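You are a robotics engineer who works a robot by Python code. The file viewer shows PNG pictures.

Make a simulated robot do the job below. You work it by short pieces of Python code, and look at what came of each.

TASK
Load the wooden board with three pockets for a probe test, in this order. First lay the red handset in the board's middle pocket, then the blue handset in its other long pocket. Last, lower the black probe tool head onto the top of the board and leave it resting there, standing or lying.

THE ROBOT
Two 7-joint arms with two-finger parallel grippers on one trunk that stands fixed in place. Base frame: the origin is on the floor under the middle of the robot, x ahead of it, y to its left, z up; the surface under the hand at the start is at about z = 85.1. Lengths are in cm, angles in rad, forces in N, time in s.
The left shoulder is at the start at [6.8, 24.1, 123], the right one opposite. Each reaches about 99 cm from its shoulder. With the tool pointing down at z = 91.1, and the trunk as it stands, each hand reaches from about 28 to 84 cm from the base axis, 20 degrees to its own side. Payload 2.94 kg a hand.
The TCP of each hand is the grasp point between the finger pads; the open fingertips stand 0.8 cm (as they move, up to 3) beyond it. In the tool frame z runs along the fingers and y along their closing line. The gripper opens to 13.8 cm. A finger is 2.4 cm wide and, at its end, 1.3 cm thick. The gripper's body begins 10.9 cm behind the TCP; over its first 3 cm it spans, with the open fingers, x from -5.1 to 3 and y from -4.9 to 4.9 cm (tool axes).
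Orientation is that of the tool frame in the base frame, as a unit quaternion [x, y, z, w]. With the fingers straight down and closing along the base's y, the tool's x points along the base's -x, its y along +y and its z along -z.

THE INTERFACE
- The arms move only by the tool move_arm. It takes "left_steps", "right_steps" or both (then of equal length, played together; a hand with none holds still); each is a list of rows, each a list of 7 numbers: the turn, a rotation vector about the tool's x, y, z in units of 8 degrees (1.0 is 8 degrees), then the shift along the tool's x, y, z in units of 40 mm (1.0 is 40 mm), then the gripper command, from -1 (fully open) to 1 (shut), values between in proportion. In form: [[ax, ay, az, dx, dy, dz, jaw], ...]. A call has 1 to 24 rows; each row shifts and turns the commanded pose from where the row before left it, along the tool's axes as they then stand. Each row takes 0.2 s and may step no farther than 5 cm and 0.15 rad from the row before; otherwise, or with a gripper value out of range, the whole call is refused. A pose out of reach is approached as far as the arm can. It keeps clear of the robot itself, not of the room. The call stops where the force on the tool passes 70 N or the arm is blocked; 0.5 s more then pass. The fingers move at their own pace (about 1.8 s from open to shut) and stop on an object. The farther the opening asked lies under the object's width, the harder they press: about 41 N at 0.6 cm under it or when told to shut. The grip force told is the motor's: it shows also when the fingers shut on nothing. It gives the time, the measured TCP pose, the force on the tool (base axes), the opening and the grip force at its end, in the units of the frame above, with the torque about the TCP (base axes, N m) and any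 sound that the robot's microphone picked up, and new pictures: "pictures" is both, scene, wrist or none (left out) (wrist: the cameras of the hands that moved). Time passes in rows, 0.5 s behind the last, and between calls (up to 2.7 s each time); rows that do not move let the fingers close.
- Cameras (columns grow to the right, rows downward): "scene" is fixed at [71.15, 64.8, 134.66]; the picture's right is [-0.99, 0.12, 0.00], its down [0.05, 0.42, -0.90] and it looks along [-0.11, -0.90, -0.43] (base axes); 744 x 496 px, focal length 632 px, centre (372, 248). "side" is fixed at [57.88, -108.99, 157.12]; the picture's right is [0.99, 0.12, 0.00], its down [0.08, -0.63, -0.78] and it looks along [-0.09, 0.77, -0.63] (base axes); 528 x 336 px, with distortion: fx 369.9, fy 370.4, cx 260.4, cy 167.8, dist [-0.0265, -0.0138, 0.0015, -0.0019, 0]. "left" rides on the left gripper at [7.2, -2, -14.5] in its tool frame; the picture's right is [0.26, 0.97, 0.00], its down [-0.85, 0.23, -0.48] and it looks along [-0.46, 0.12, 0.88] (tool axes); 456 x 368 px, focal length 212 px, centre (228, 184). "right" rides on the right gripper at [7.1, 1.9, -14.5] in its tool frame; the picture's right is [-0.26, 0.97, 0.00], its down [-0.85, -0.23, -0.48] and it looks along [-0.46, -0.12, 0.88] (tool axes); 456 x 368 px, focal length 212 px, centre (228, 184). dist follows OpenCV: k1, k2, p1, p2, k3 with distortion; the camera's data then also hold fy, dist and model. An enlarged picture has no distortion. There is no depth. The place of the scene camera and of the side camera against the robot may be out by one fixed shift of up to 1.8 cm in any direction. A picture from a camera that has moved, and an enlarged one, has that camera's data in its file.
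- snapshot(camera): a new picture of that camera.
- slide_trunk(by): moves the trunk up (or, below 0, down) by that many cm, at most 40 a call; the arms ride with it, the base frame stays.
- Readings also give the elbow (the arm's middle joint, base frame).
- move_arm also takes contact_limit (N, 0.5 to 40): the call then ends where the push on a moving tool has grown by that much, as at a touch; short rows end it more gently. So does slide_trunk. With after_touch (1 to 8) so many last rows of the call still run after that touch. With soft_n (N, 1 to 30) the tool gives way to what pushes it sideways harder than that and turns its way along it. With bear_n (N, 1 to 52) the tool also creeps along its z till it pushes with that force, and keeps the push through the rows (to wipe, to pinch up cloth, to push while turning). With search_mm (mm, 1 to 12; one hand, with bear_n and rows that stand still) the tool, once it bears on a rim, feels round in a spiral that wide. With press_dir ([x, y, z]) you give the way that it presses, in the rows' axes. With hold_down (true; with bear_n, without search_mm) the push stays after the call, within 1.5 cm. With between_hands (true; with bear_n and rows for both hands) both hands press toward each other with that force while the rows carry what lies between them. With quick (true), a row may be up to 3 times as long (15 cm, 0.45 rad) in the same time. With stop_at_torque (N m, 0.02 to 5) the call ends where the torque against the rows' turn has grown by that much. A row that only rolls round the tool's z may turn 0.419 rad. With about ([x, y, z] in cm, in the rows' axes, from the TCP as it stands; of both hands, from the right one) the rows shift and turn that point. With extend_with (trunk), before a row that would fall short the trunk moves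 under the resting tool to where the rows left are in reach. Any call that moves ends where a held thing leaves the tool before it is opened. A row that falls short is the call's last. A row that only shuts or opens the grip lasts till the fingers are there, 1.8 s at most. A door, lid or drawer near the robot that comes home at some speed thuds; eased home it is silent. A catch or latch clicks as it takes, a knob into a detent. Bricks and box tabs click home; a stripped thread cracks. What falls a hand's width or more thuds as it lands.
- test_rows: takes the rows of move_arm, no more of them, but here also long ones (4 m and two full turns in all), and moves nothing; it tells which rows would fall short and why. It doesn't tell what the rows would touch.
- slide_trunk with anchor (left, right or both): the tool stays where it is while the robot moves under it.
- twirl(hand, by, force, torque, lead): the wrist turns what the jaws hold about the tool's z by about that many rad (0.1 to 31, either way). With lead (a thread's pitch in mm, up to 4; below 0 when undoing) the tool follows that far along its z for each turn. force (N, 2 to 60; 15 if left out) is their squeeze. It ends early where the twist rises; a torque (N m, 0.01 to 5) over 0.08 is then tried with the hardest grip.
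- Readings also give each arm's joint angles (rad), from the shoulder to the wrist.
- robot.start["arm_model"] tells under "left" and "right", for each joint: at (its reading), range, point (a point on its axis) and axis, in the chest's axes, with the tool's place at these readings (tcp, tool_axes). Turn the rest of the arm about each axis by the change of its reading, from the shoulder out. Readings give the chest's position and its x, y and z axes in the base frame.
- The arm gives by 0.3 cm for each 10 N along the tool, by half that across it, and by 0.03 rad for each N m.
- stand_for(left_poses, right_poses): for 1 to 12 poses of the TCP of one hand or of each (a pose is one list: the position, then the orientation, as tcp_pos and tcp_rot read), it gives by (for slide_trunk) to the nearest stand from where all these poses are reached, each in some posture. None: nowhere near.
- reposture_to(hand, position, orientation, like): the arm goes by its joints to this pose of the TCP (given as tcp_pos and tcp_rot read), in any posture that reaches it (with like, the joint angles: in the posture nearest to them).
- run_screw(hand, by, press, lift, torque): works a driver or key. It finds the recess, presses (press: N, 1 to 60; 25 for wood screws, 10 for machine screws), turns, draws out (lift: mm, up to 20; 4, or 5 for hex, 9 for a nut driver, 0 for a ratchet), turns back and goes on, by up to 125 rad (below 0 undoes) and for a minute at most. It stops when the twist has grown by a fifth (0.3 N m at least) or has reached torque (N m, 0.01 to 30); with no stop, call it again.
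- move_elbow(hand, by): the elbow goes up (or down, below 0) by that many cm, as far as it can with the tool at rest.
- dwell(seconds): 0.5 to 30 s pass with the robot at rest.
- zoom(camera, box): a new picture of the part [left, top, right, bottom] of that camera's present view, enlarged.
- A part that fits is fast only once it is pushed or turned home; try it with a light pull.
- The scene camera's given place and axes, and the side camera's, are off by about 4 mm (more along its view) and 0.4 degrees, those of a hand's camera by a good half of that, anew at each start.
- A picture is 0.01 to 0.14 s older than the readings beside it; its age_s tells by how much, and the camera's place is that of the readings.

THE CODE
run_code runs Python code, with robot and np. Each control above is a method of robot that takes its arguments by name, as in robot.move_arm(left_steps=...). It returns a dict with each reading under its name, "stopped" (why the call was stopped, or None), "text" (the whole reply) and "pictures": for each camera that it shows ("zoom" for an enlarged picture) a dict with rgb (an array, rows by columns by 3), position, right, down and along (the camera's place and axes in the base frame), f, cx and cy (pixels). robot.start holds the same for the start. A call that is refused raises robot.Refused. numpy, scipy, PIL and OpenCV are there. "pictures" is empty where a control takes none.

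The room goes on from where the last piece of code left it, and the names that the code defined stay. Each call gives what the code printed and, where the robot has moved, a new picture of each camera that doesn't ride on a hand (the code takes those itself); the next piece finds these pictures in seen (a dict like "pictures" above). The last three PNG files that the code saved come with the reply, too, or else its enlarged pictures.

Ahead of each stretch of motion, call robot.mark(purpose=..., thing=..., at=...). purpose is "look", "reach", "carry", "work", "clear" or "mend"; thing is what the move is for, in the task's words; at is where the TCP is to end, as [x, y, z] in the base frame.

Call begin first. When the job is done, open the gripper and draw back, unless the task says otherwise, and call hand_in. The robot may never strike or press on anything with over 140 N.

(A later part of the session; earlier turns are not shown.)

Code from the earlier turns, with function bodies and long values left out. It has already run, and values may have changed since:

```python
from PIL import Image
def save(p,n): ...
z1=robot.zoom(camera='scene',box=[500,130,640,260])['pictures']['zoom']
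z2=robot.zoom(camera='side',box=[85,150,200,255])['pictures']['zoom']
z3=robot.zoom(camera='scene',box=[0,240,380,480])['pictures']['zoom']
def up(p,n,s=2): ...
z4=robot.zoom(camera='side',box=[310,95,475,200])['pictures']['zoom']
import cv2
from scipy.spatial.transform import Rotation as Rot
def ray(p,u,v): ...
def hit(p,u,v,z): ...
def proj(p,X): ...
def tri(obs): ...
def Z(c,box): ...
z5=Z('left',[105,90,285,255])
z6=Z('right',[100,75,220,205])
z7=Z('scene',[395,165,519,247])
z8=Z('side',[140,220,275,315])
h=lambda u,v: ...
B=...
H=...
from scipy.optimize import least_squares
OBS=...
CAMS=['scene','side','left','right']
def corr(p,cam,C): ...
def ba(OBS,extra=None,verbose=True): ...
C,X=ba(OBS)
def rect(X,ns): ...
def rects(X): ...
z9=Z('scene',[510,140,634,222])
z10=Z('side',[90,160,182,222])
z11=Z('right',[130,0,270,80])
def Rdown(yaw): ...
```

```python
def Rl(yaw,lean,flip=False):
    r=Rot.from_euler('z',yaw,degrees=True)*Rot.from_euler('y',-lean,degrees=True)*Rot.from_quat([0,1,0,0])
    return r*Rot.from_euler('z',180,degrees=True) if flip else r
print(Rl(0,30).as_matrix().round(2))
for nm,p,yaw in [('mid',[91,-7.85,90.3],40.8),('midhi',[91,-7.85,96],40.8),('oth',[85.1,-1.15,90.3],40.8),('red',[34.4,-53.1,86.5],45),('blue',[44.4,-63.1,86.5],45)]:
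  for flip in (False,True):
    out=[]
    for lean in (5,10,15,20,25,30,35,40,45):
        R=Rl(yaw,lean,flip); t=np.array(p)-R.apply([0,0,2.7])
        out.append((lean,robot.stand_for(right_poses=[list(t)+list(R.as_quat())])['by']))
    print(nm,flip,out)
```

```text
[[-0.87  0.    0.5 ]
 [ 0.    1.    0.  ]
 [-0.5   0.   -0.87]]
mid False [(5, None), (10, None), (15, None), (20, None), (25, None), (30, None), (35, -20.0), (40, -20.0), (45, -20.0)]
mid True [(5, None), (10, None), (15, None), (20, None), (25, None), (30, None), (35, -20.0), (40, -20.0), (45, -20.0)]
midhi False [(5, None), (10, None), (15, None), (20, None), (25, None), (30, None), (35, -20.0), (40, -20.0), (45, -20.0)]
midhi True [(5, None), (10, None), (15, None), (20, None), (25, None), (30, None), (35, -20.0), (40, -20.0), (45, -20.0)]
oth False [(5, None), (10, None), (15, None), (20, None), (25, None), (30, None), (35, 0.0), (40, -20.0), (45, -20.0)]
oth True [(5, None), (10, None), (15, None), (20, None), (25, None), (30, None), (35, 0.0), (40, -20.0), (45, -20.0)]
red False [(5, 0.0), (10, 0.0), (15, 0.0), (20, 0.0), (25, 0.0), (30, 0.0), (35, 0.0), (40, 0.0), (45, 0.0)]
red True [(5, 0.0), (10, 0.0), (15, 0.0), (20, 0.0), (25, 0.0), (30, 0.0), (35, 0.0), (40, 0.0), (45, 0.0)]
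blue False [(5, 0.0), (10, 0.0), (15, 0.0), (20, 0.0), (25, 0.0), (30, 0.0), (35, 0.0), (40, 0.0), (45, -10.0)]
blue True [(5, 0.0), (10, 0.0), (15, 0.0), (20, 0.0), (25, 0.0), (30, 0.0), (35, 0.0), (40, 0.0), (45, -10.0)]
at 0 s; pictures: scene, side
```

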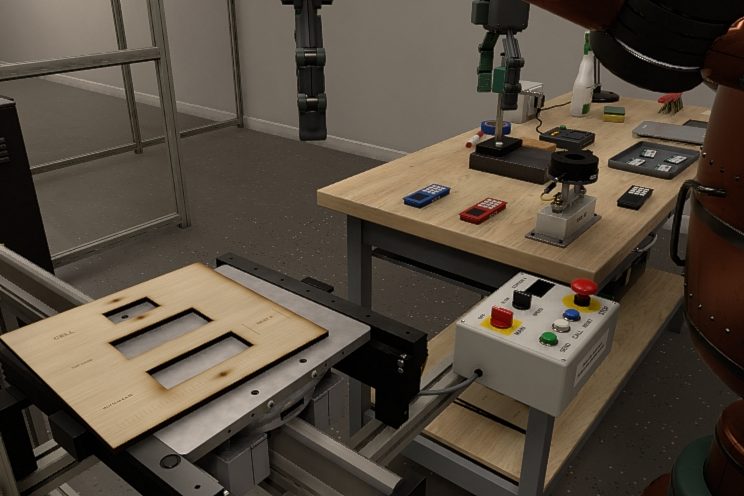

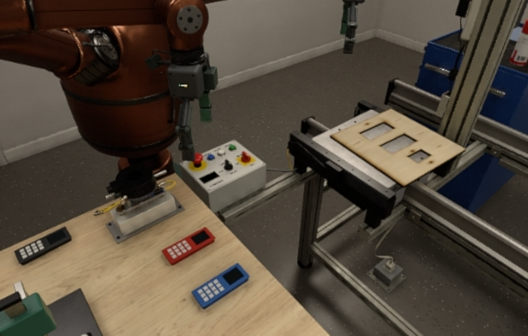

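```python
AM=robot.start['arm_model']
state=dict(robot.start)
def chest(st=None):
    st=st or state
    return np.array(st['chest position'],float),np.array(st['chest axes'],float).T
def fk(hand,q,ch=None,pts=False):
    m=AM[hand]; c,A=ch or chest()
    R=np.eye(3);t=np.zeros(3);P=[];AX=[]
    for i in range(7):
        p=np.array(m['point'][i]);a=np.array(m['axis'][i]);a=a/np.linalg.norm(a)
        P.append(c+A@(R@p+t));AX.append(A@R@a)
        Ri=cv2.Rodrigues(a*(q[i]-m['at'][i]))[0]
        t=R@(p-Ri@p)+t;R=R@Ri
    T=c+A@(R@np.array(m['tcp'])+t); RR=A@R@np.array(m['tool_axes']).T
    return (T,RR,np.array(P),np.array(AX)) if pts else (T,RR)
for hd in('left','right'):
    T,RR,P,AX=fk(hd,state[hd+'_joint angles'],pts=True);print(T.round(2),state[hd+'_tcp_pos']);print(RR.round(3));print(P.round(1))
```

```text
[ 70.59  -1.45 119.89] [70.67, -1.69, 119.84]
[[-1.    -0.    -0.   ]
 [-0.     1.     0.001]
 [ 0.     0.001 -1.   ]]
[[  4.5  17.5 120.4]
 [  6.7  24.1 123. ]
 [ 17.6  22.4 125.1]
 [ 42.3  15.6 131.6]
 [ 51.5  10.  135.6]
 [ 70.6  -1.5 145.6]
 [ 70.6  -1.5 140.1]]
[ 37.19 -43.33 112.51] [37.28, -43.47, 112.52]
[[-1.    -0.001  0.   ]
 [-0.001  1.     0.001]
 [-0.     0.001 -1.   ]]
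[[  4.5 -17.5 120.4]
 [  5.8 -24.7 120.7]
 [  4.3 -34.3 126.5]
 [  4.  -56.5 140.8]
 [ 14.5 -51.9 141.2]
 [ 37.2 -43.4 138.2]
 [ 37.2 -43.3 132.7]]
at 0 s; pictures: none, as the robot has not moved
```

```python
z12=Z('scene',[400,30,640,190]);up(z12,'a.png')
z13=Z('side',[0,236,157,336]);up(z13,'b.png')
z14=Z('scene',[250,0,380,150]);save(z14,'c.png')
```

```text
at 0 s; pictures: a.png, b.png, c.png
```

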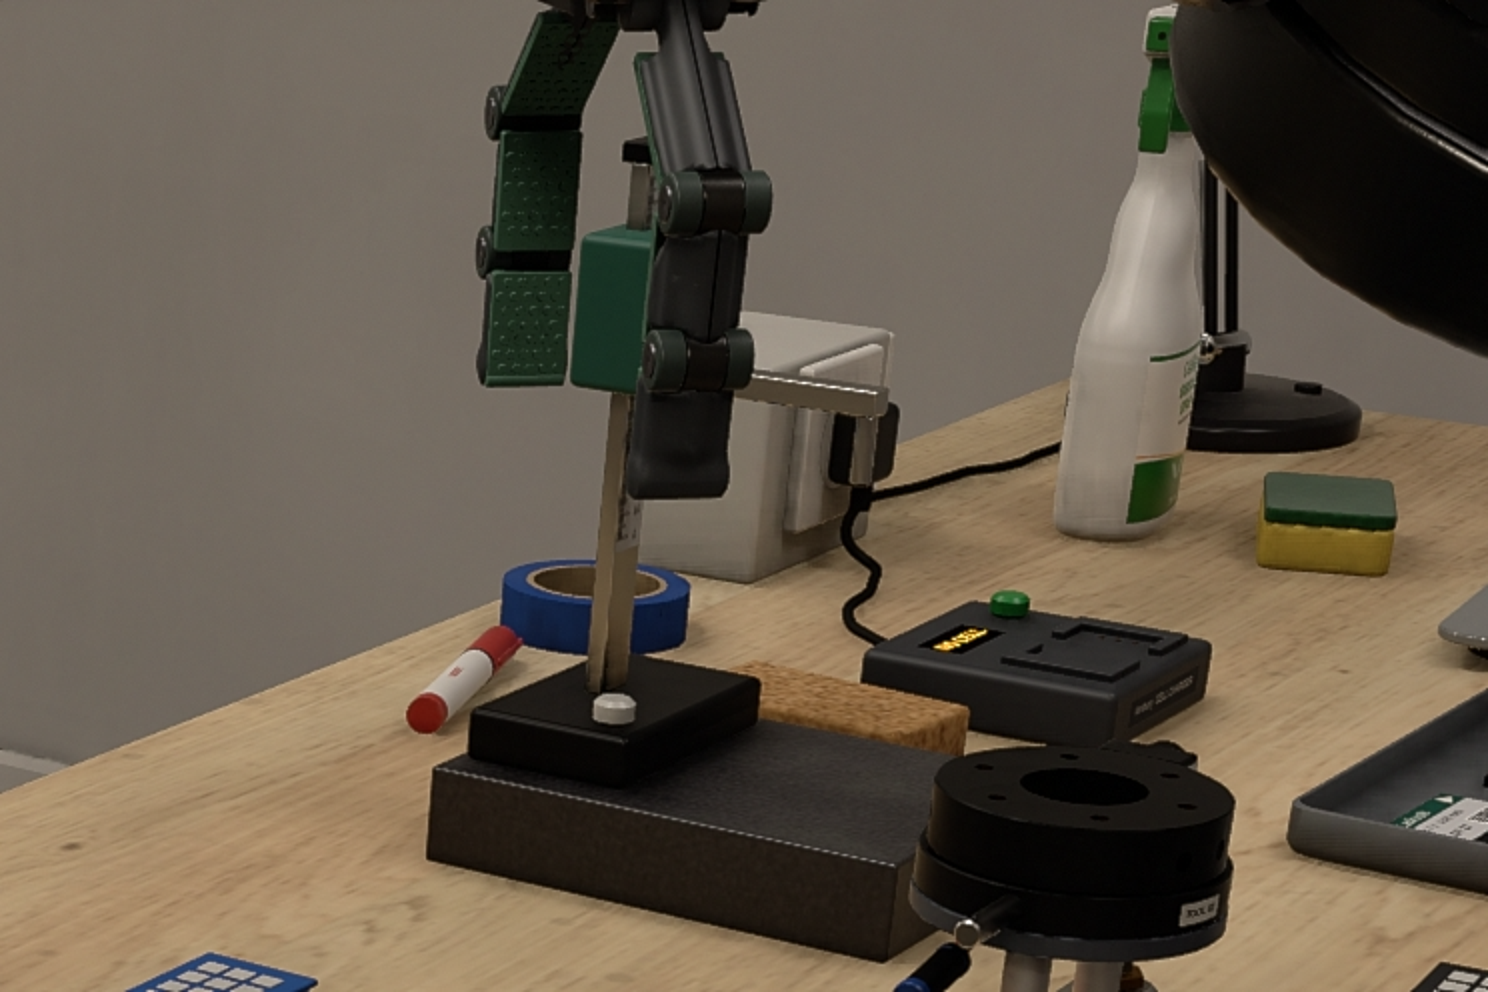

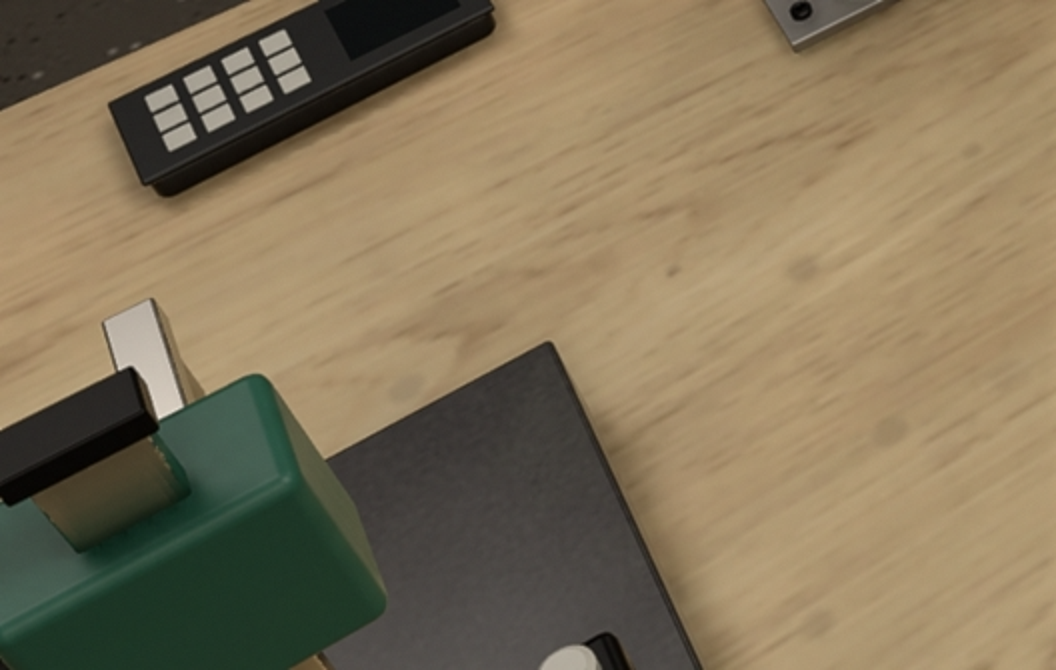

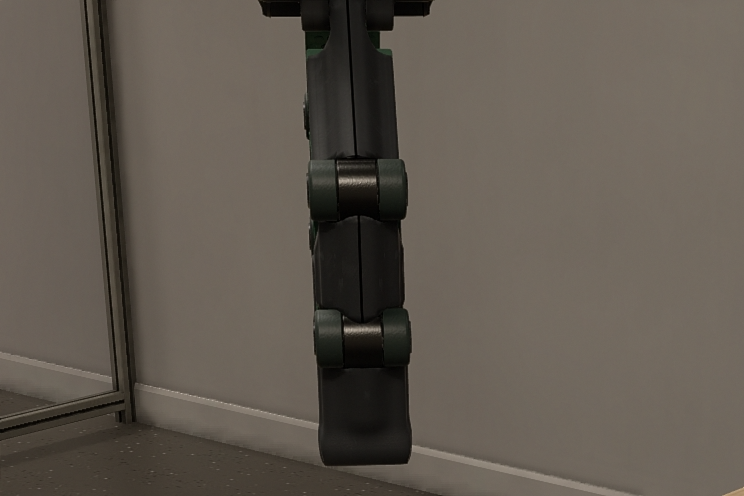

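```python
cs=lambda p:corr(p,'scene',C); cd=lambda p:corr(p,'side',C); cl=lambda p:corr(p,'left',C); cr=lambda p:corr(p,'right',C)
t3=lambda u,v:(u/3,v/3)
print('granite corner',tri([(cs(z12),*h(897,866)),(cd(z13),*h(551,342))]), hit(cs(z12),*h(888,958),85.2),hit(cs(z12),*h(426,858),85.2))
print('gauge top',tri([(cs(z12),*h(640,140)),(cd(z13),*h(135,368))]))
print('gauge arm',tri([(cs(z12),*h(880,392)),(cd(z13),*h(152,298))]))
print('green',tri([(cs(z12),*h(582,235)),(cd(z13),*h(292,485))]),tri([(cs(z12),*h(572,385)),(cd(z13),*h(386,605))]))
print('knob',tri([(cs(z12),*h(614,700)),(cd(z13),*h(568,668))]))
# head
print('top centre',tri([(cs(z9),*h(779,207)),(cd(z10),*t3(766,252))]))
print('pin end',tri([(cs(z9),*h(552,490)),(cd(z10),*t3(1277,185)),(cr(z11),*t3(1058,170))]))
print('elbow fitting',tri([(cs(z9),*h(595,635)),(cd(z10),*t3(1160,390)),(cr(z11),*t3(862,118))]))
print('block corners',tri([(cs(z9),*h(328,872)),(cd(z10),*t3(1408,617)),(cr(z11),*t3(912,482))]),tri([(cs(z9),*h(682,962)),(cd(z10),*t3(1245,428))]),tri([(cs(z9),*h(1040,693)),(cd(z10),*t3(375,822))]))
print('base plate',tri([(cs(z1),200,403),(cd(z2),400,186),(cr(z11),*t3(991,633))]),tri([(cs(z1),345,444),(cr(z11),*t3(1251,122))]))
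for u,v in [(584,168),(749,148),(944,185),(978,245),(808,267),(609,228)]: print(hit(cs(z9),*h(u,v),tri([(cs(z9),*h(779,207)),(cd(z10),*t3(766,252))])[0][2]).round(2))
def hitp(p,u,v,P0,n):
    o,d=ray(p,u,v);n=np.array(n,float); return o+d*((np.array(P0)-o)@n)/(d@n)
print('right far finger tip',hitp(cs(z12),*h(486,385),[0,-43.47-6.9,0],[0,1,0]),hitp(cs(z12),*h(566,385),[0,-43.47-6.9,0],[0,1,0]),hitp(cs(z12),*h(530,272),[0,-43.47-6.9,0],[0,1,0]),hitp(cs(z12),*h(540,131),[0,-43.47-6.9,0],[0,1,0]))
print('left near tip',hitp(cs(z14),319,464,[0,-1.69+7.7,0],[0,1,0]),hitp(cs(z14),412,464,[0,-1.69+7.7,0],[0,1,0]))
z15=Z('side',[140,40,260,170]);up(z15,'a.png')
z16=Z('scene',[420,0,570,120]);up(z16,'b.png')
z17=Z('scene',[100,300,260,400]);up(z17,'c.png')
```

```text
granite corner (array([ 15.59, -69.15,  89.86]), [0.0, 0.0]) [ 14.31667686 -71.93839632  85.2       ] [ 28.95845849 -85.85250559  85.2       ]
gauge top (array([ 22.84, -84.74, 114.08]), [0.18, 0.18])
gauge arm (array([ 14.87, -78.18, 105.61]), [0.0, 0.0])
green (array([ 24.83, -84.95, 110.45]), [0.05, 0.05]) (array([ 24.74, -84.72, 104.8 ]), [0.11, 0.11])
knob (array([ 23.24, -80.65,  93.23]), [0.06, 0.06])
top centre (array([ 20.25, -44.52, 100.55]), [0.03, 0.03])
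pin end (array([ 25.77, -39.05,  97.89]), [0.02, 0.09, 0.11])
elbow fitting (array([ 24.02, -40.9 ,  94.89]), [0.08, 0.08, 0.11])
block corners (array([ 27.59, -41.39,  90.82]), [0.03, 0.04, 0.04]) (array([ 23.49, -37.19,  90.82]), [0.0, 0.0]) (array([ 12.92, -47.73,  90.9 ]), [0.0, 0.0])
base plate (array([ 29.75, -40.65,  86.43]), [0.07, 0.07, 0.09]) (array([ 24.25, -35.16,  86.41]), [0.18, 0.18])
[ 22.57 -46.79 100.55]
[ 19.48 -47.61 100.55]
[ 17.2  -45.34 100.55]
[ 18.03 -42.22 100.55]
[ 21.14 -41.38 100.55]
[ 23.43 -43.63 100.55]
right far finger tip [ 38.29354685 -50.37       111.80672344] [ 35.81240352 -50.37       111.76434448] [ 37.21337776 -50.37       115.12135832] [ 37.25517658 -50.37       119.17044768]
left near tip [ 72.04345754   6.01       119.02201561] [ 69.34778346   6.01       118.95162889]
at 0 s; pictures: a.png, b.png, c.png
```

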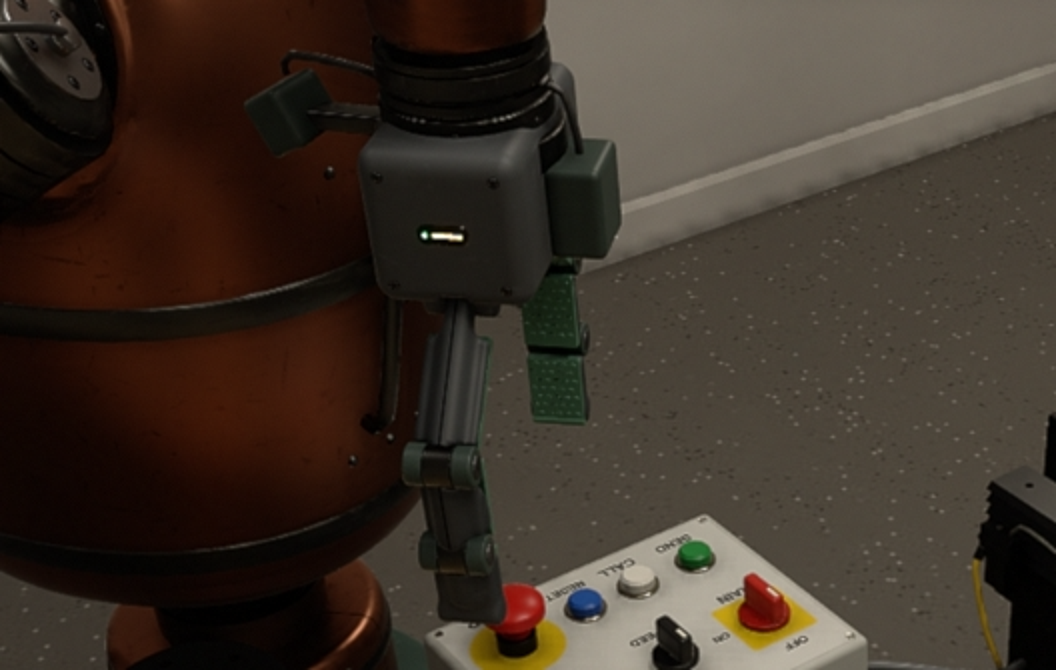

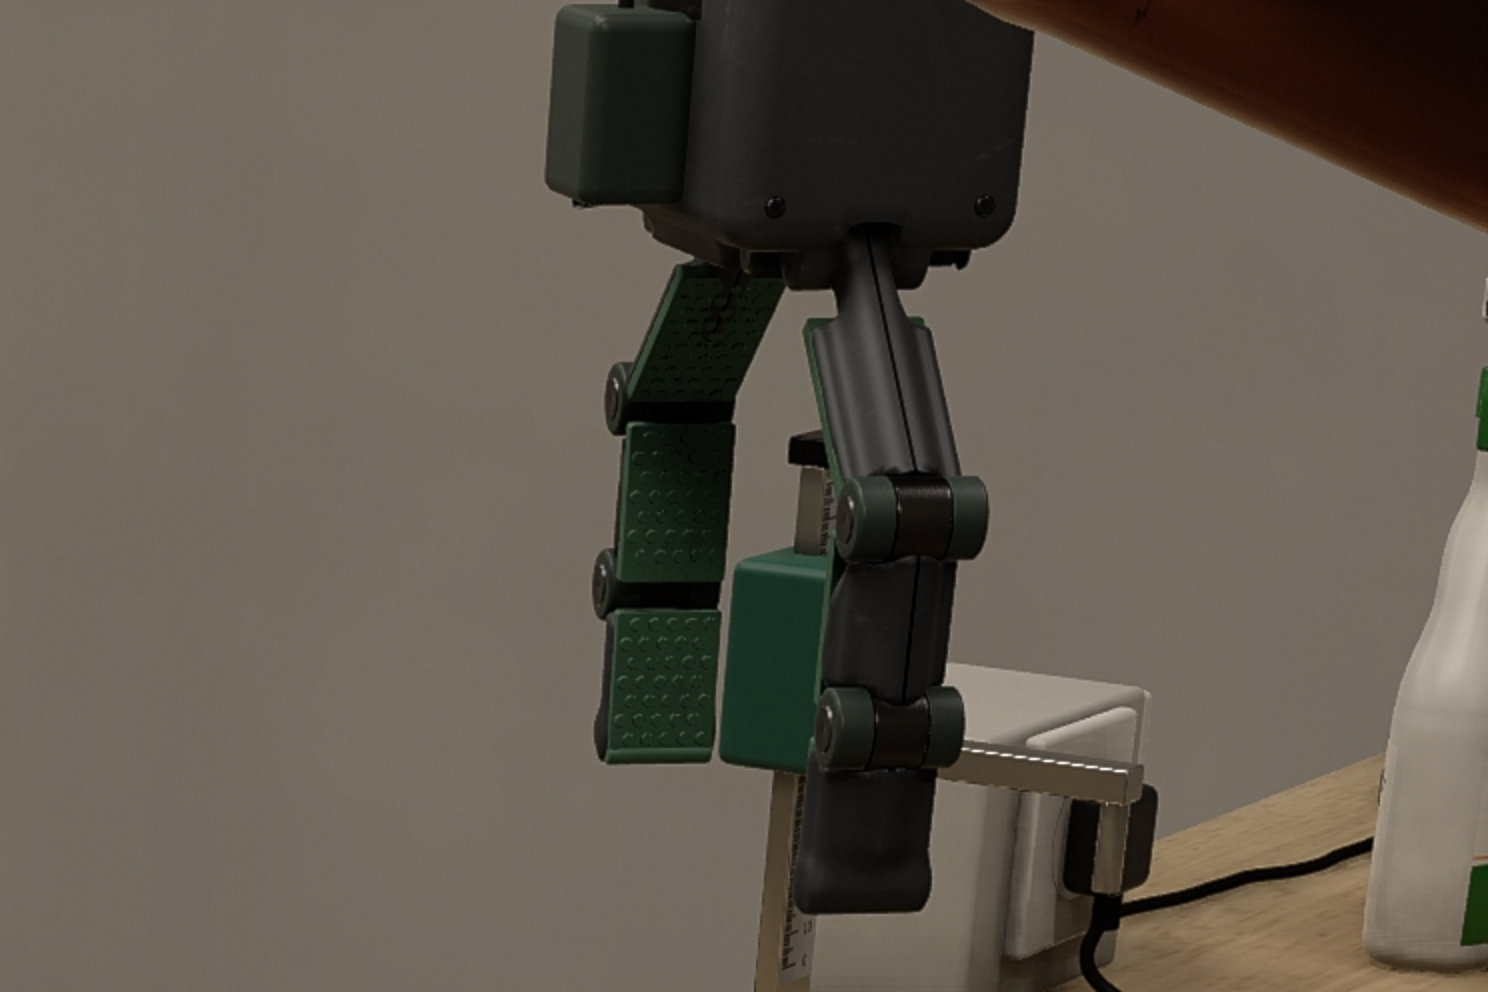

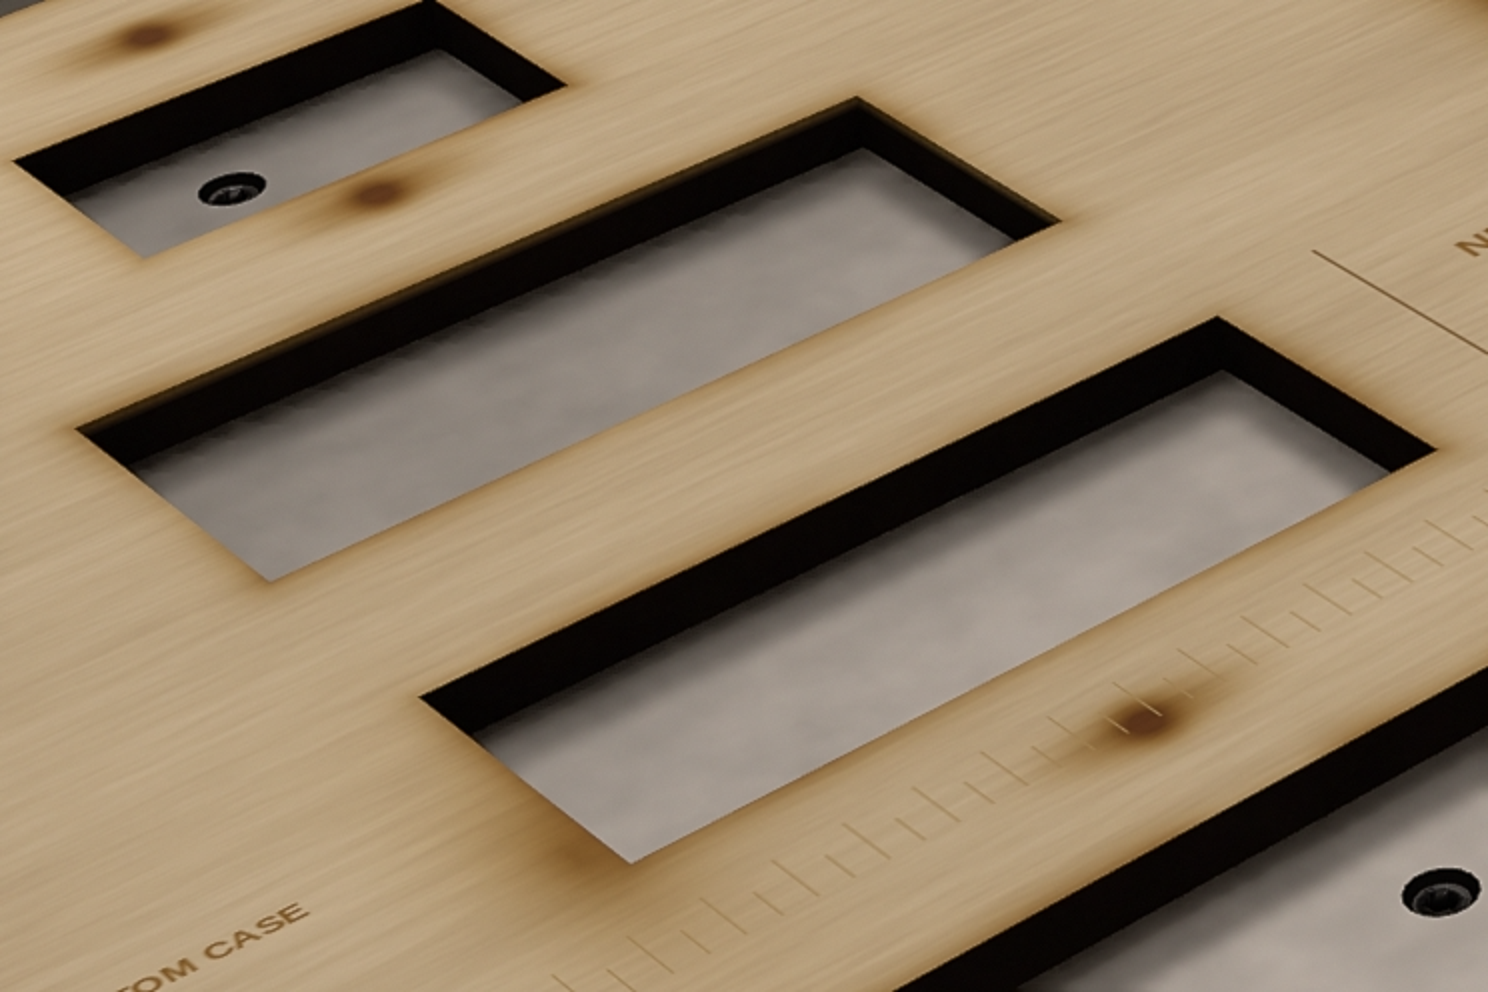

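```python
z18=Z('scene',[455,192,513,228]);up(z18,'a.png');print(z18['f'])
z19=Z('side',[158,222,220,268]);up(z19,'b.png',3);print(z19['f'])
p=cs(z17)
for a,b in [((1218,316),(1223,370)),((857,95),(863,148)),((432,-3),(439,49))]:
    A=hit(p,*h(*a),89.92);print(A.round(2),hitp(p,*h(*b),A,[0,1,0]).round(2))
for ps in [[(1063,222),(271,582),(74,429),(857,95)],[(1439,450),(631,864),(417,697),(1218,316)]]:
    print(rect({i:hit(p,*h(*a),89.92) for i,a in enumerate(ps)},range(4)))
```

```text
8112.9
2685.6
[82.06 -7.03 89.92] [82.07 -7.03 89.01]
[ 88.   -13.88  89.92] [ 88.02 -13.88  88.99]
[ 94.99 -17.65  89.92] [ 95.02 -17.65  88.99]
(array([90.97, -7.83, 89.92]), np.float64(12.4), np.float64(5.33), np.float64(40.53), np.float64(-49.02))
(array([85.13, -1.13, 89.92]), np.float64(12.4), np.float64(5.02), np.float64(40.49), np.float64(-48.87))
at 0 s; pictures: a.png, b.png
```

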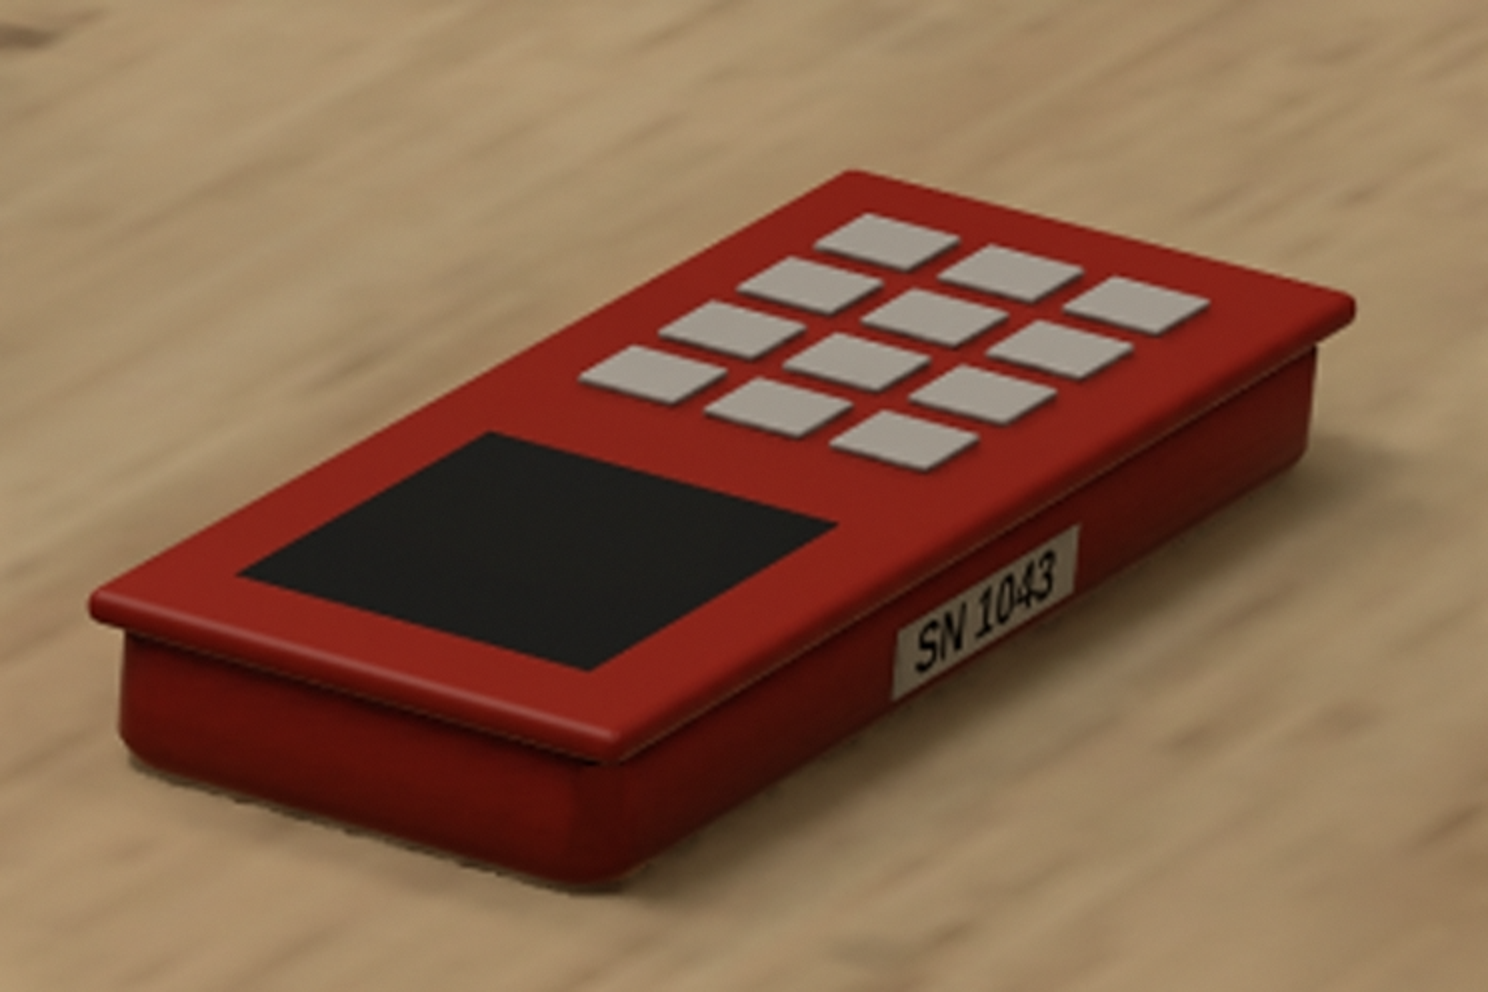

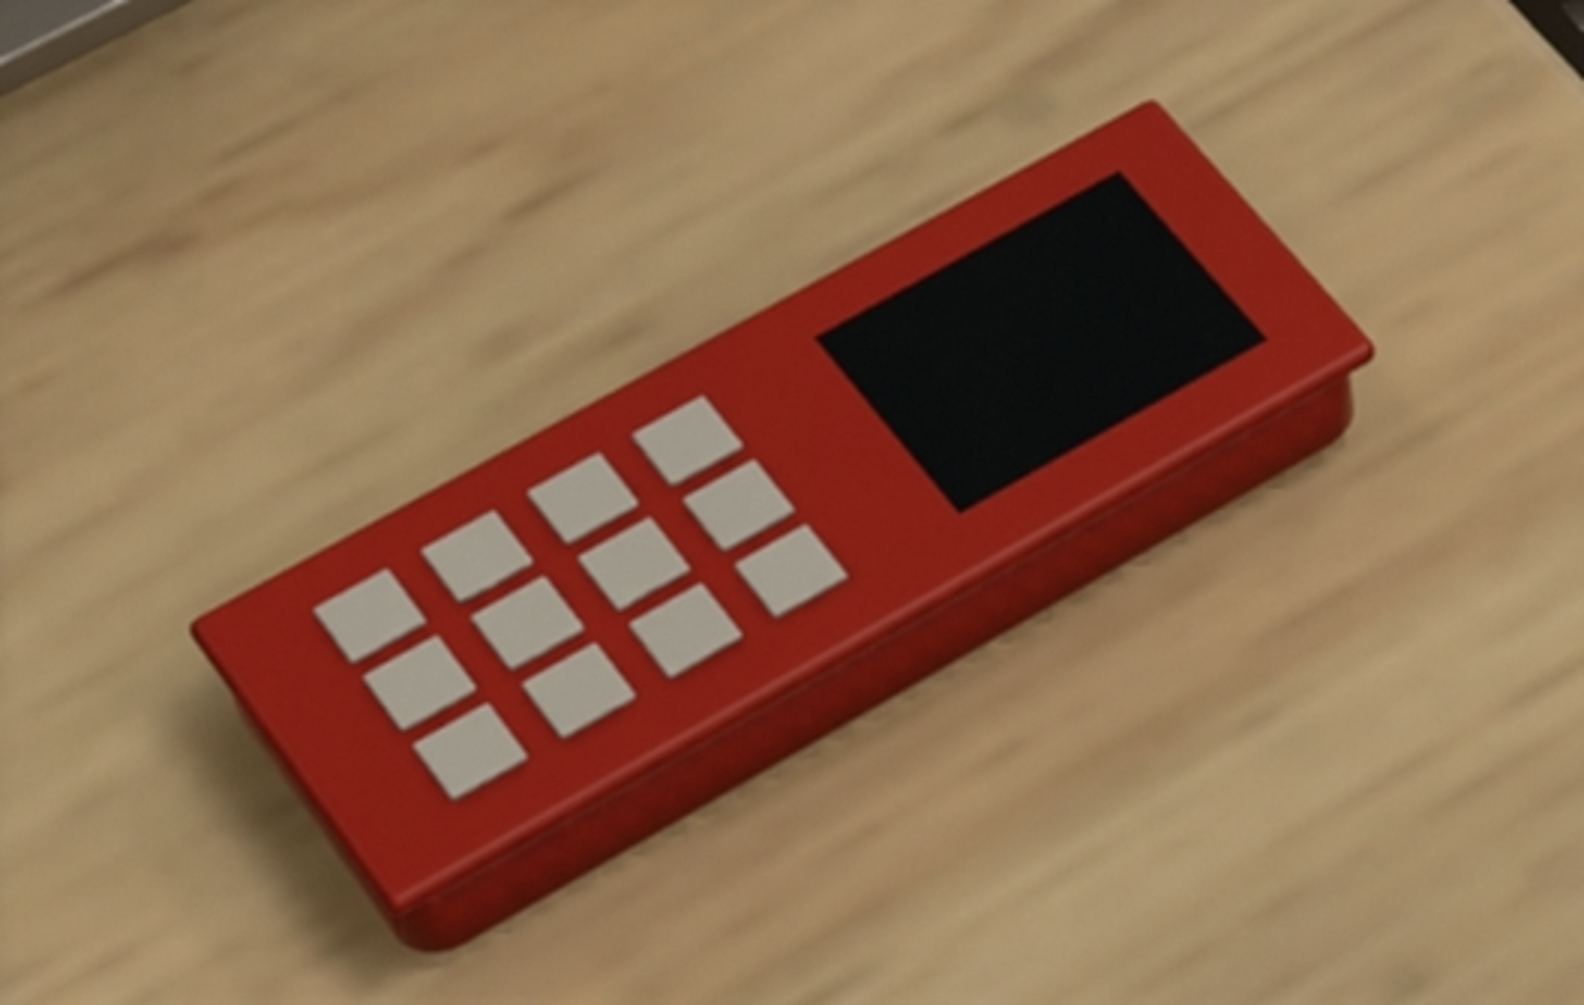

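```python
from scipy.spatial.transform import Slerp
U8=np.radians(8)
def pose(hd): return np.array(state[hd+'_tcp_pos'],float),Rot.from_quat(state[hd+'_tcp_rot'])
def jaw(op): return float(np.clip(1-2*op/13.8,-1,1))
def torows(p0,R0,seq):
    rows=[];p,R=p0,R0
    for p1,R1,j in seq:
        rows.append([*map(float,(R.inv()*R1).as_rotvec()/U8),*map(float,R.inv().apply(np.array(p1)-p)/4),float(j)]);p,R=np.array(p1,float),R1
    return rows
def dirv(y): return np.array([np.cos(np.radians(y)),np.sin(np.radians(y)),0])
UP=np.array([0,0,1.])
def grip_pose(ctop,yaw,lean,off,depth,tip=2.95):
    # lowest fingertip corner lies 'depth' under the handset's top, 'off' short of its middle
    R=Rl(yaw,lean); corner=np.array(ctop)-off*dirv(yaw)-depth*UP
    return corner-R.apply([1.2,0,tip]),R
Lp=(np.array([69,19,120.]),Rdown(-50))
def route(lean,off,src,dst):
    g,Rg=grip_pose(src,45,lean,off,0.95); d,Rd=grip_pose(dst,40.7,lean,off,0.95)
    return [(g+8*UP,Rg,0),(g,Rg,0),(g+12*UP,Rg,0),(d+8*UP-8*dirv(40),Rd,0),(d+2.5*UP,Rd,0),(d,Rd,0),(d+10*UP-8*dirv(40),Rd,0)]
for nm,src,dst in[('red',[34.44,-53.13,87.36],[91,-7.85,90.9]),('blue',[44.37,-63.07,87.36],[85.12,-1.14,90.9])]:
  for lean in (15,20,25,30,35,40):
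    for off in (1.5,):
        rs=torows(*pose('right'),route(lean,off,src,dst)); ls=torows(*pose('left'),[(*Lp,-1)]*len(rs))
        r=robot.test_rows(left_steps=ls,right_steps=rs); print(nm,lean,off,r['text'])
```

```text
red 15 1.5 right hand would fall short: row 5, 6, 7 (row 5: the arm is stretched; short by 8.1 cm and 0.0 rad; another posture of the arm reaches the last pose; with extend_with the robot looks for a place from which the rows are in reach)
red 20 1.5 right hand would fall short: row 5, 6, 7 (row 5: the arm is stretched; short by 5.0 cm and 0.0 rad; another posture of the arm reaches the last pose; with extend_with the robot looks for a place from which the rows are in reach)
red 25 1.5 right hand would fall short: row 5, 6 (row 5: the arm is stretched; short by 2.3 cm and 0.0 rad; another posture of the arm reaches the last pose; with extend_with the robot looks for a place from which the rows are in reach)
red 30 1.5 every row is in reach
red 35 1.5 every row is in reach
red 40 1.5 every row is in reach
blue 15 1.5 right hand would fall short: row 5, 6 (row 5: the arm is stretched; short by 1.5 cm and 0.0 rad; the last pose is in reach with the trunk moved by -5.0 cm; with extend_with the robot looks for a place from which the rows are in reach)
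blue 20 1.5 every row is in reach
blue 25 1.5 every row is in reach
blue 30 1.5 every row is in reach
blue 35 1.5 every row is in reach
blue 40 1.5 every row is in reach
at 0 s; pictures: scene, side
```

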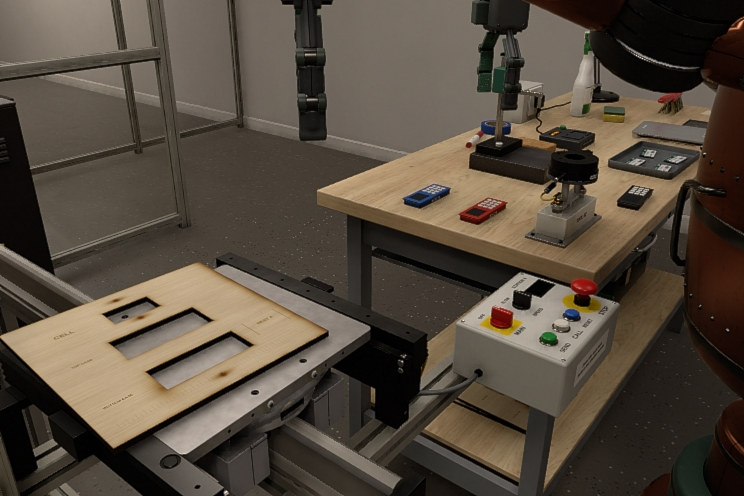

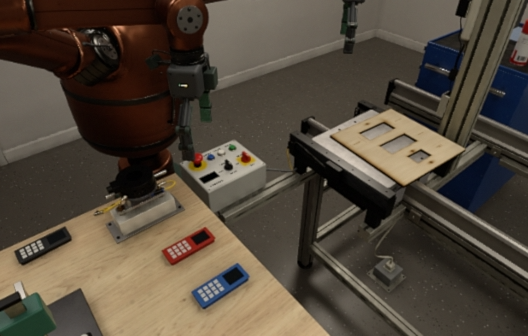

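```python
from scipy.interpolate import BSpline
def smooth(ctrl,vmax=4.4,wmax=0.135,nmin=3,ramp=3):
    # ctrl: list of (pos,Rot,jaw); rounded path from first to last, eased at both ends
    n=len(ctrl);k=min(2,n-1)
    kn=np.r_[[0]*k,np.linspace(0,1,n-k+1),[1]*k]
    sp=BSpline(kn,np.array([np.r_[c[0],i,c[2]] for i,c in enumerate(ctrl)]),k)
    sl=Slerp(range(n),Rot.concatenate([c[1] for c in ctrl]))
    t=np.linspace(0,1,400);Y=sp(t);Rs=sl(np.clip(Y[:,3],0,n-1))
    c=np.maximum(np.linalg.norm(np.diff(Y[:,:3],axis=0),axis=1)/vmax,(Rs[:-1].inv()*Rs[1:]).magnitude()/wmax)+1e-9
    S=np.r_[0,np.cumsum(c)];N=nmin
    while True:
        w=np.array([min(1,(i+1)/(ramp+0.5),(N-i)/(ramp+0.5)) for i in range(N)])
        if w.sum()>=S[-1]: break
        N+=1
    Y=sp(np.interp(np.cumsum(w)/w.sum()*S[-1],S,t))
    return [(y[:3],sl(np.clip(y[3],0,n-1)),float(np.clip(y[4],-1,1))) for y in Y]
JAW={'left':-1.,'right':-1.};CMD={}
def show(hd,r,tgt=None):
    p,R=pose(hd)
    print('t',r['time'],'stopped',r['stopped'],'pos',p,'F',r[hd+'_ft_force'],'M',r[hd+'_moment'],'open',r[hd+'_opening'],'grip',r[hd+'_finger_force'])
    print('  q',r[hd+'_joint angles'],'elbow',r[hd+'_elbow'],'chest',r.get('chest position'))
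    if tgt is not None: print('  err',(p-tgt[0]).round(2),np.degrees((R*tgt[1].inv()).as_rotvec()).round(2))
    ex={k:v for k,v in r.items() if k not in robot.start}
    if ex: print('  ',ex)
def play(hd,seq,start=None,**kw):
    rows=torows(*(start or pose(hd)),seq)
    assert len(rows)<=24,len(rows)
    r=robot.move_arm(**{hd+'_steps':rows},**kw); state.update(r); JAW[hd]=seq[-1][2]; CMD[hd]=seq[-1][:2]
    show(hd,r,seq[-1]); return r
def plan(hd,wps,**kw): return smooth([(*pose(hd),JAW[hd])]+wps,**kw)
def test(hd,seq): return robot.test_rows(**{hd+'_steps':torows(*pose(hd),seq)})['text']
def mark(pu,th,at): robot.mark(purpose=pu,thing=th,at=[float(round(a,1)) for a in at])
seq=plan('left',[(*Lp,-1)]);tt=test('left',seq);print(len(seq),tt)
assert 'every row' in tt
mark('clear','left hand away from over the wooden board',Lp[0]);play('left',seq)
g,Rg=grip_pose([34.44,-53.13,87.36],45,35,1.5,0.95)
pre=g+5*UP-1.5*dirv(45)
seq=plan('right',[(pre+6*UP,Rl(41,32),jaw(7.5)),(pre,Rg,jaw(7.5))]);tt=test('right',seq);print(len(seq),tt,g)
assert 'every row' in tt
mark('reach','red handset',g);r=play('right',seq,pictures='wrist')
up(r['pictures']['right'],'a.png');up(robot.snapshot(camera='left')['pictures']['left'],'b.png')
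```

```text
10 every row is in reach
t 2.5 stopped None pos [ 68.86  19.25 120.04] F [0.4, -0.2, -0.1] M [0.0, -0.03, -0.01] open 13.8 grip 0.1
  q [1.84, 0.853, -1.208, 1.246, 1.822, -1.848, -0.037] elbow [39.54, 37.51, 135.0] chest [2.5, 0.03, 120.6]
  err [-0.14  0.25  0.04] [-0.35 -0.21 -0.16]
   {"left joints allow a turn about the tool's z of": [2.967, -3.142]}
12 every row is in reach [ 32.87795301 -54.69204699  89.51479025]
t 5.6 stopped None pos [ 31.77 -55.73  94.58] F [-0.3, 0.0, -0.7] M [-0.01, 0.01, -0.04] open 7.49 grip 0.0
  q [1.227, 2.334, -1.735, 2.122, 2.508, -0.71, -1.325] elbow [-5.89, -56.68, 136.97] chest [2.5, -0.0, 120.6]
  err [-0.05  0.02  0.07] [0.13 0.15 0.18]
   {"right joints allow a turn about the tool's z of": [4.538, -1.92]}
at 6 s; pictures: scene, side, a.png, b.png
```

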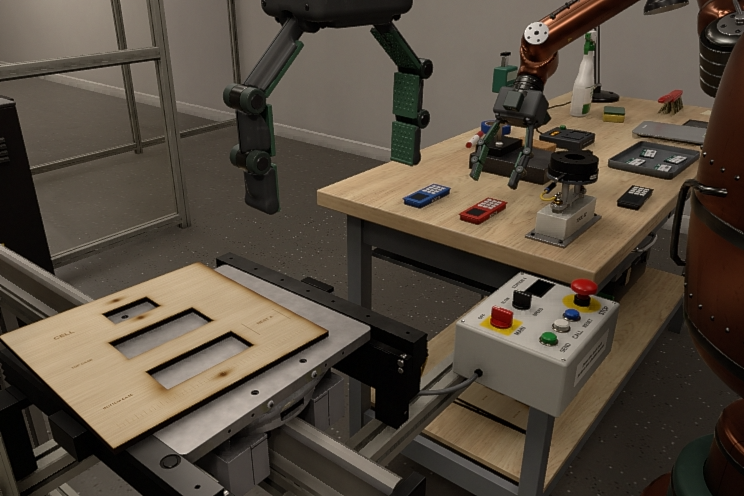

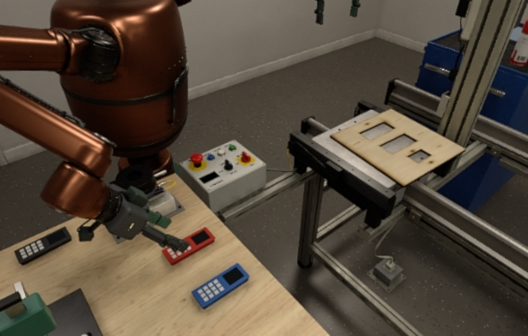

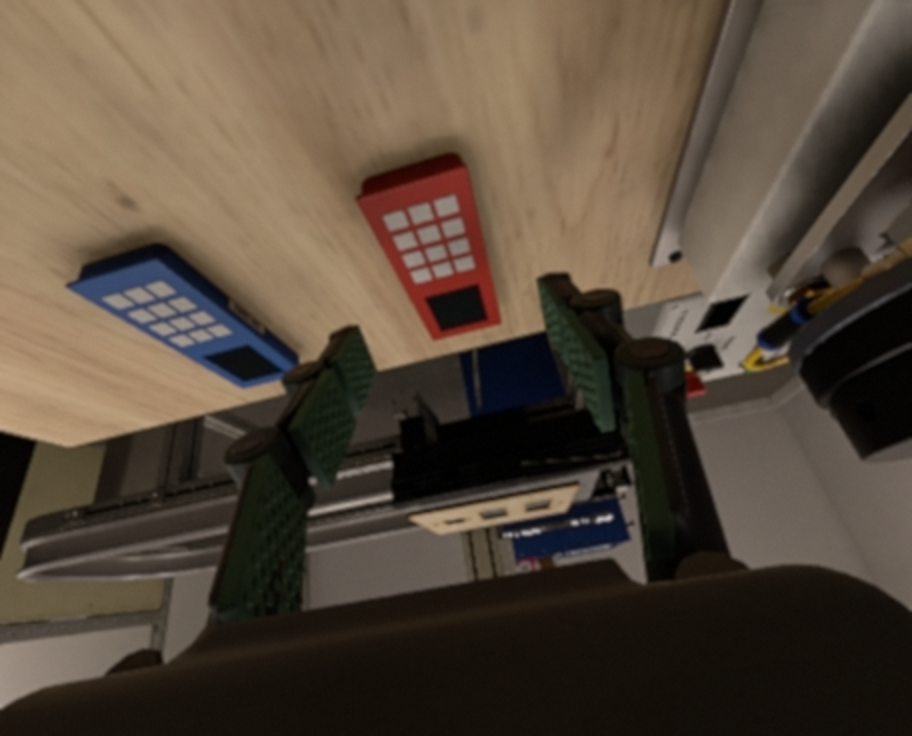

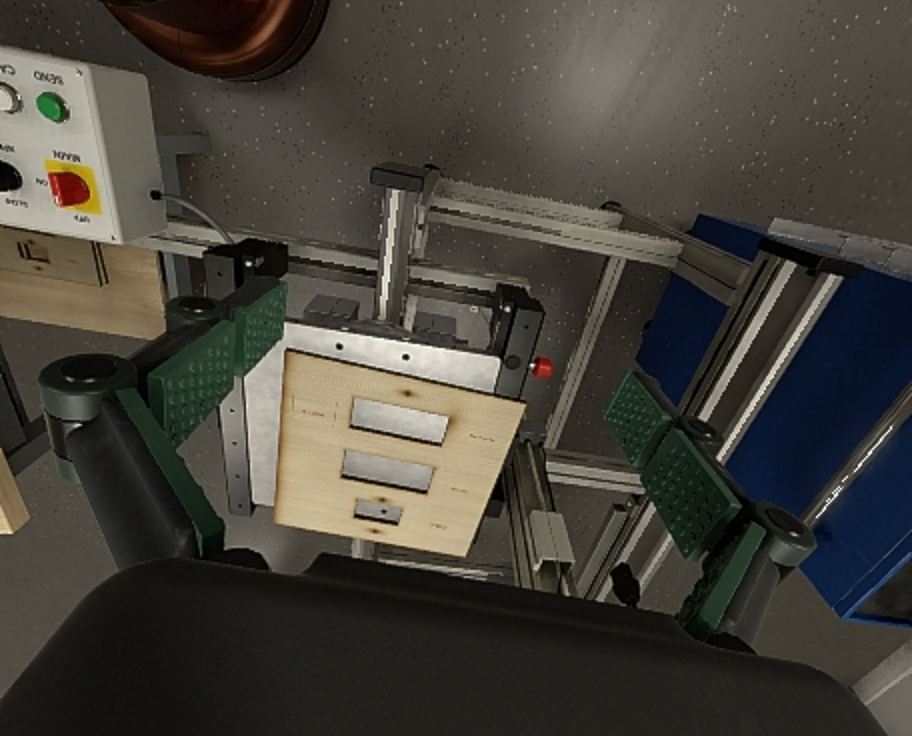

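```python
def ov(p,polys,n,s=2,gain=1.0):
    im=np.asarray(p['rgb']).astype(float)
    im=(255*(im/255)**(1/gain)).astype('uint8')
    im=cv2.resize(im,None,fx=s,fy=s,interpolation=cv2.INTER_CUBIC)
    cols=[(0,255,255),(255,255,0),(0,255,0),(255,0,255)]
    for i,P in enumerate(polys):
        q=(proj(p,np.array(P))*s-0.5)*16
        cv2.polylines(im,[q.round().astype(np.int32)],True,cols[i%4],1,cv2.LINE_AA,4)
    Image.fromarray(im).save(n)
def box(c,yaw,L,W):
    a,b=dirv(yaw),dirv(yaw+90); return np.array([np.array(c)+i*L/2*a+j*W/2*b for i,j in((-1,1),(1,1),(1,-1),(-1,-1))])
def pads(tip,hd='right'):
    p,R=pose(hd);o=state[hd+'_opening']/2
    return [p+R.apply([[1.2,s*o,tip],[-1.2,s*o,tip],[-1.2,s*o,tip-3.3],[1.2,s*o,tip-3.3]]) for s in(1,-1)]
def Zat(cam,P,half):
    p=corr(robot.snapshot(camera=cam)['pictures'][cam],cam,C);u,v=proj(p,P);H_,W_=p['rgb'].shape[:2]
    w=max(half*p['f']/((np.array(P)-p['position'])@p['along']),W_/12);hh=w*H_/W_
    return Z(cam,[int(max(0,u-w)),int(max(0,v-hh)),int(min(W_,u+w)),int(min(H_,v+hh))])
red=np.array([34.44,-53.13,87.36])
y1=Zat('scene',red+3*UP,10);y2=Zat('side',red+3*UP,11);y3=Zat('right',red,8)
pl=pads(2.75)+[box(red,45,12.3,4.74),box(red-1.5*UP,45,11.8,4.3)]
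ov(cs(y1),pl,'a.png');ov(cd(y2),pl,'b.png',3);ov(cr(y3),pl,'c.png',3)
```

```text
at 6 s; pictures: a.png, b.png, c.png
```

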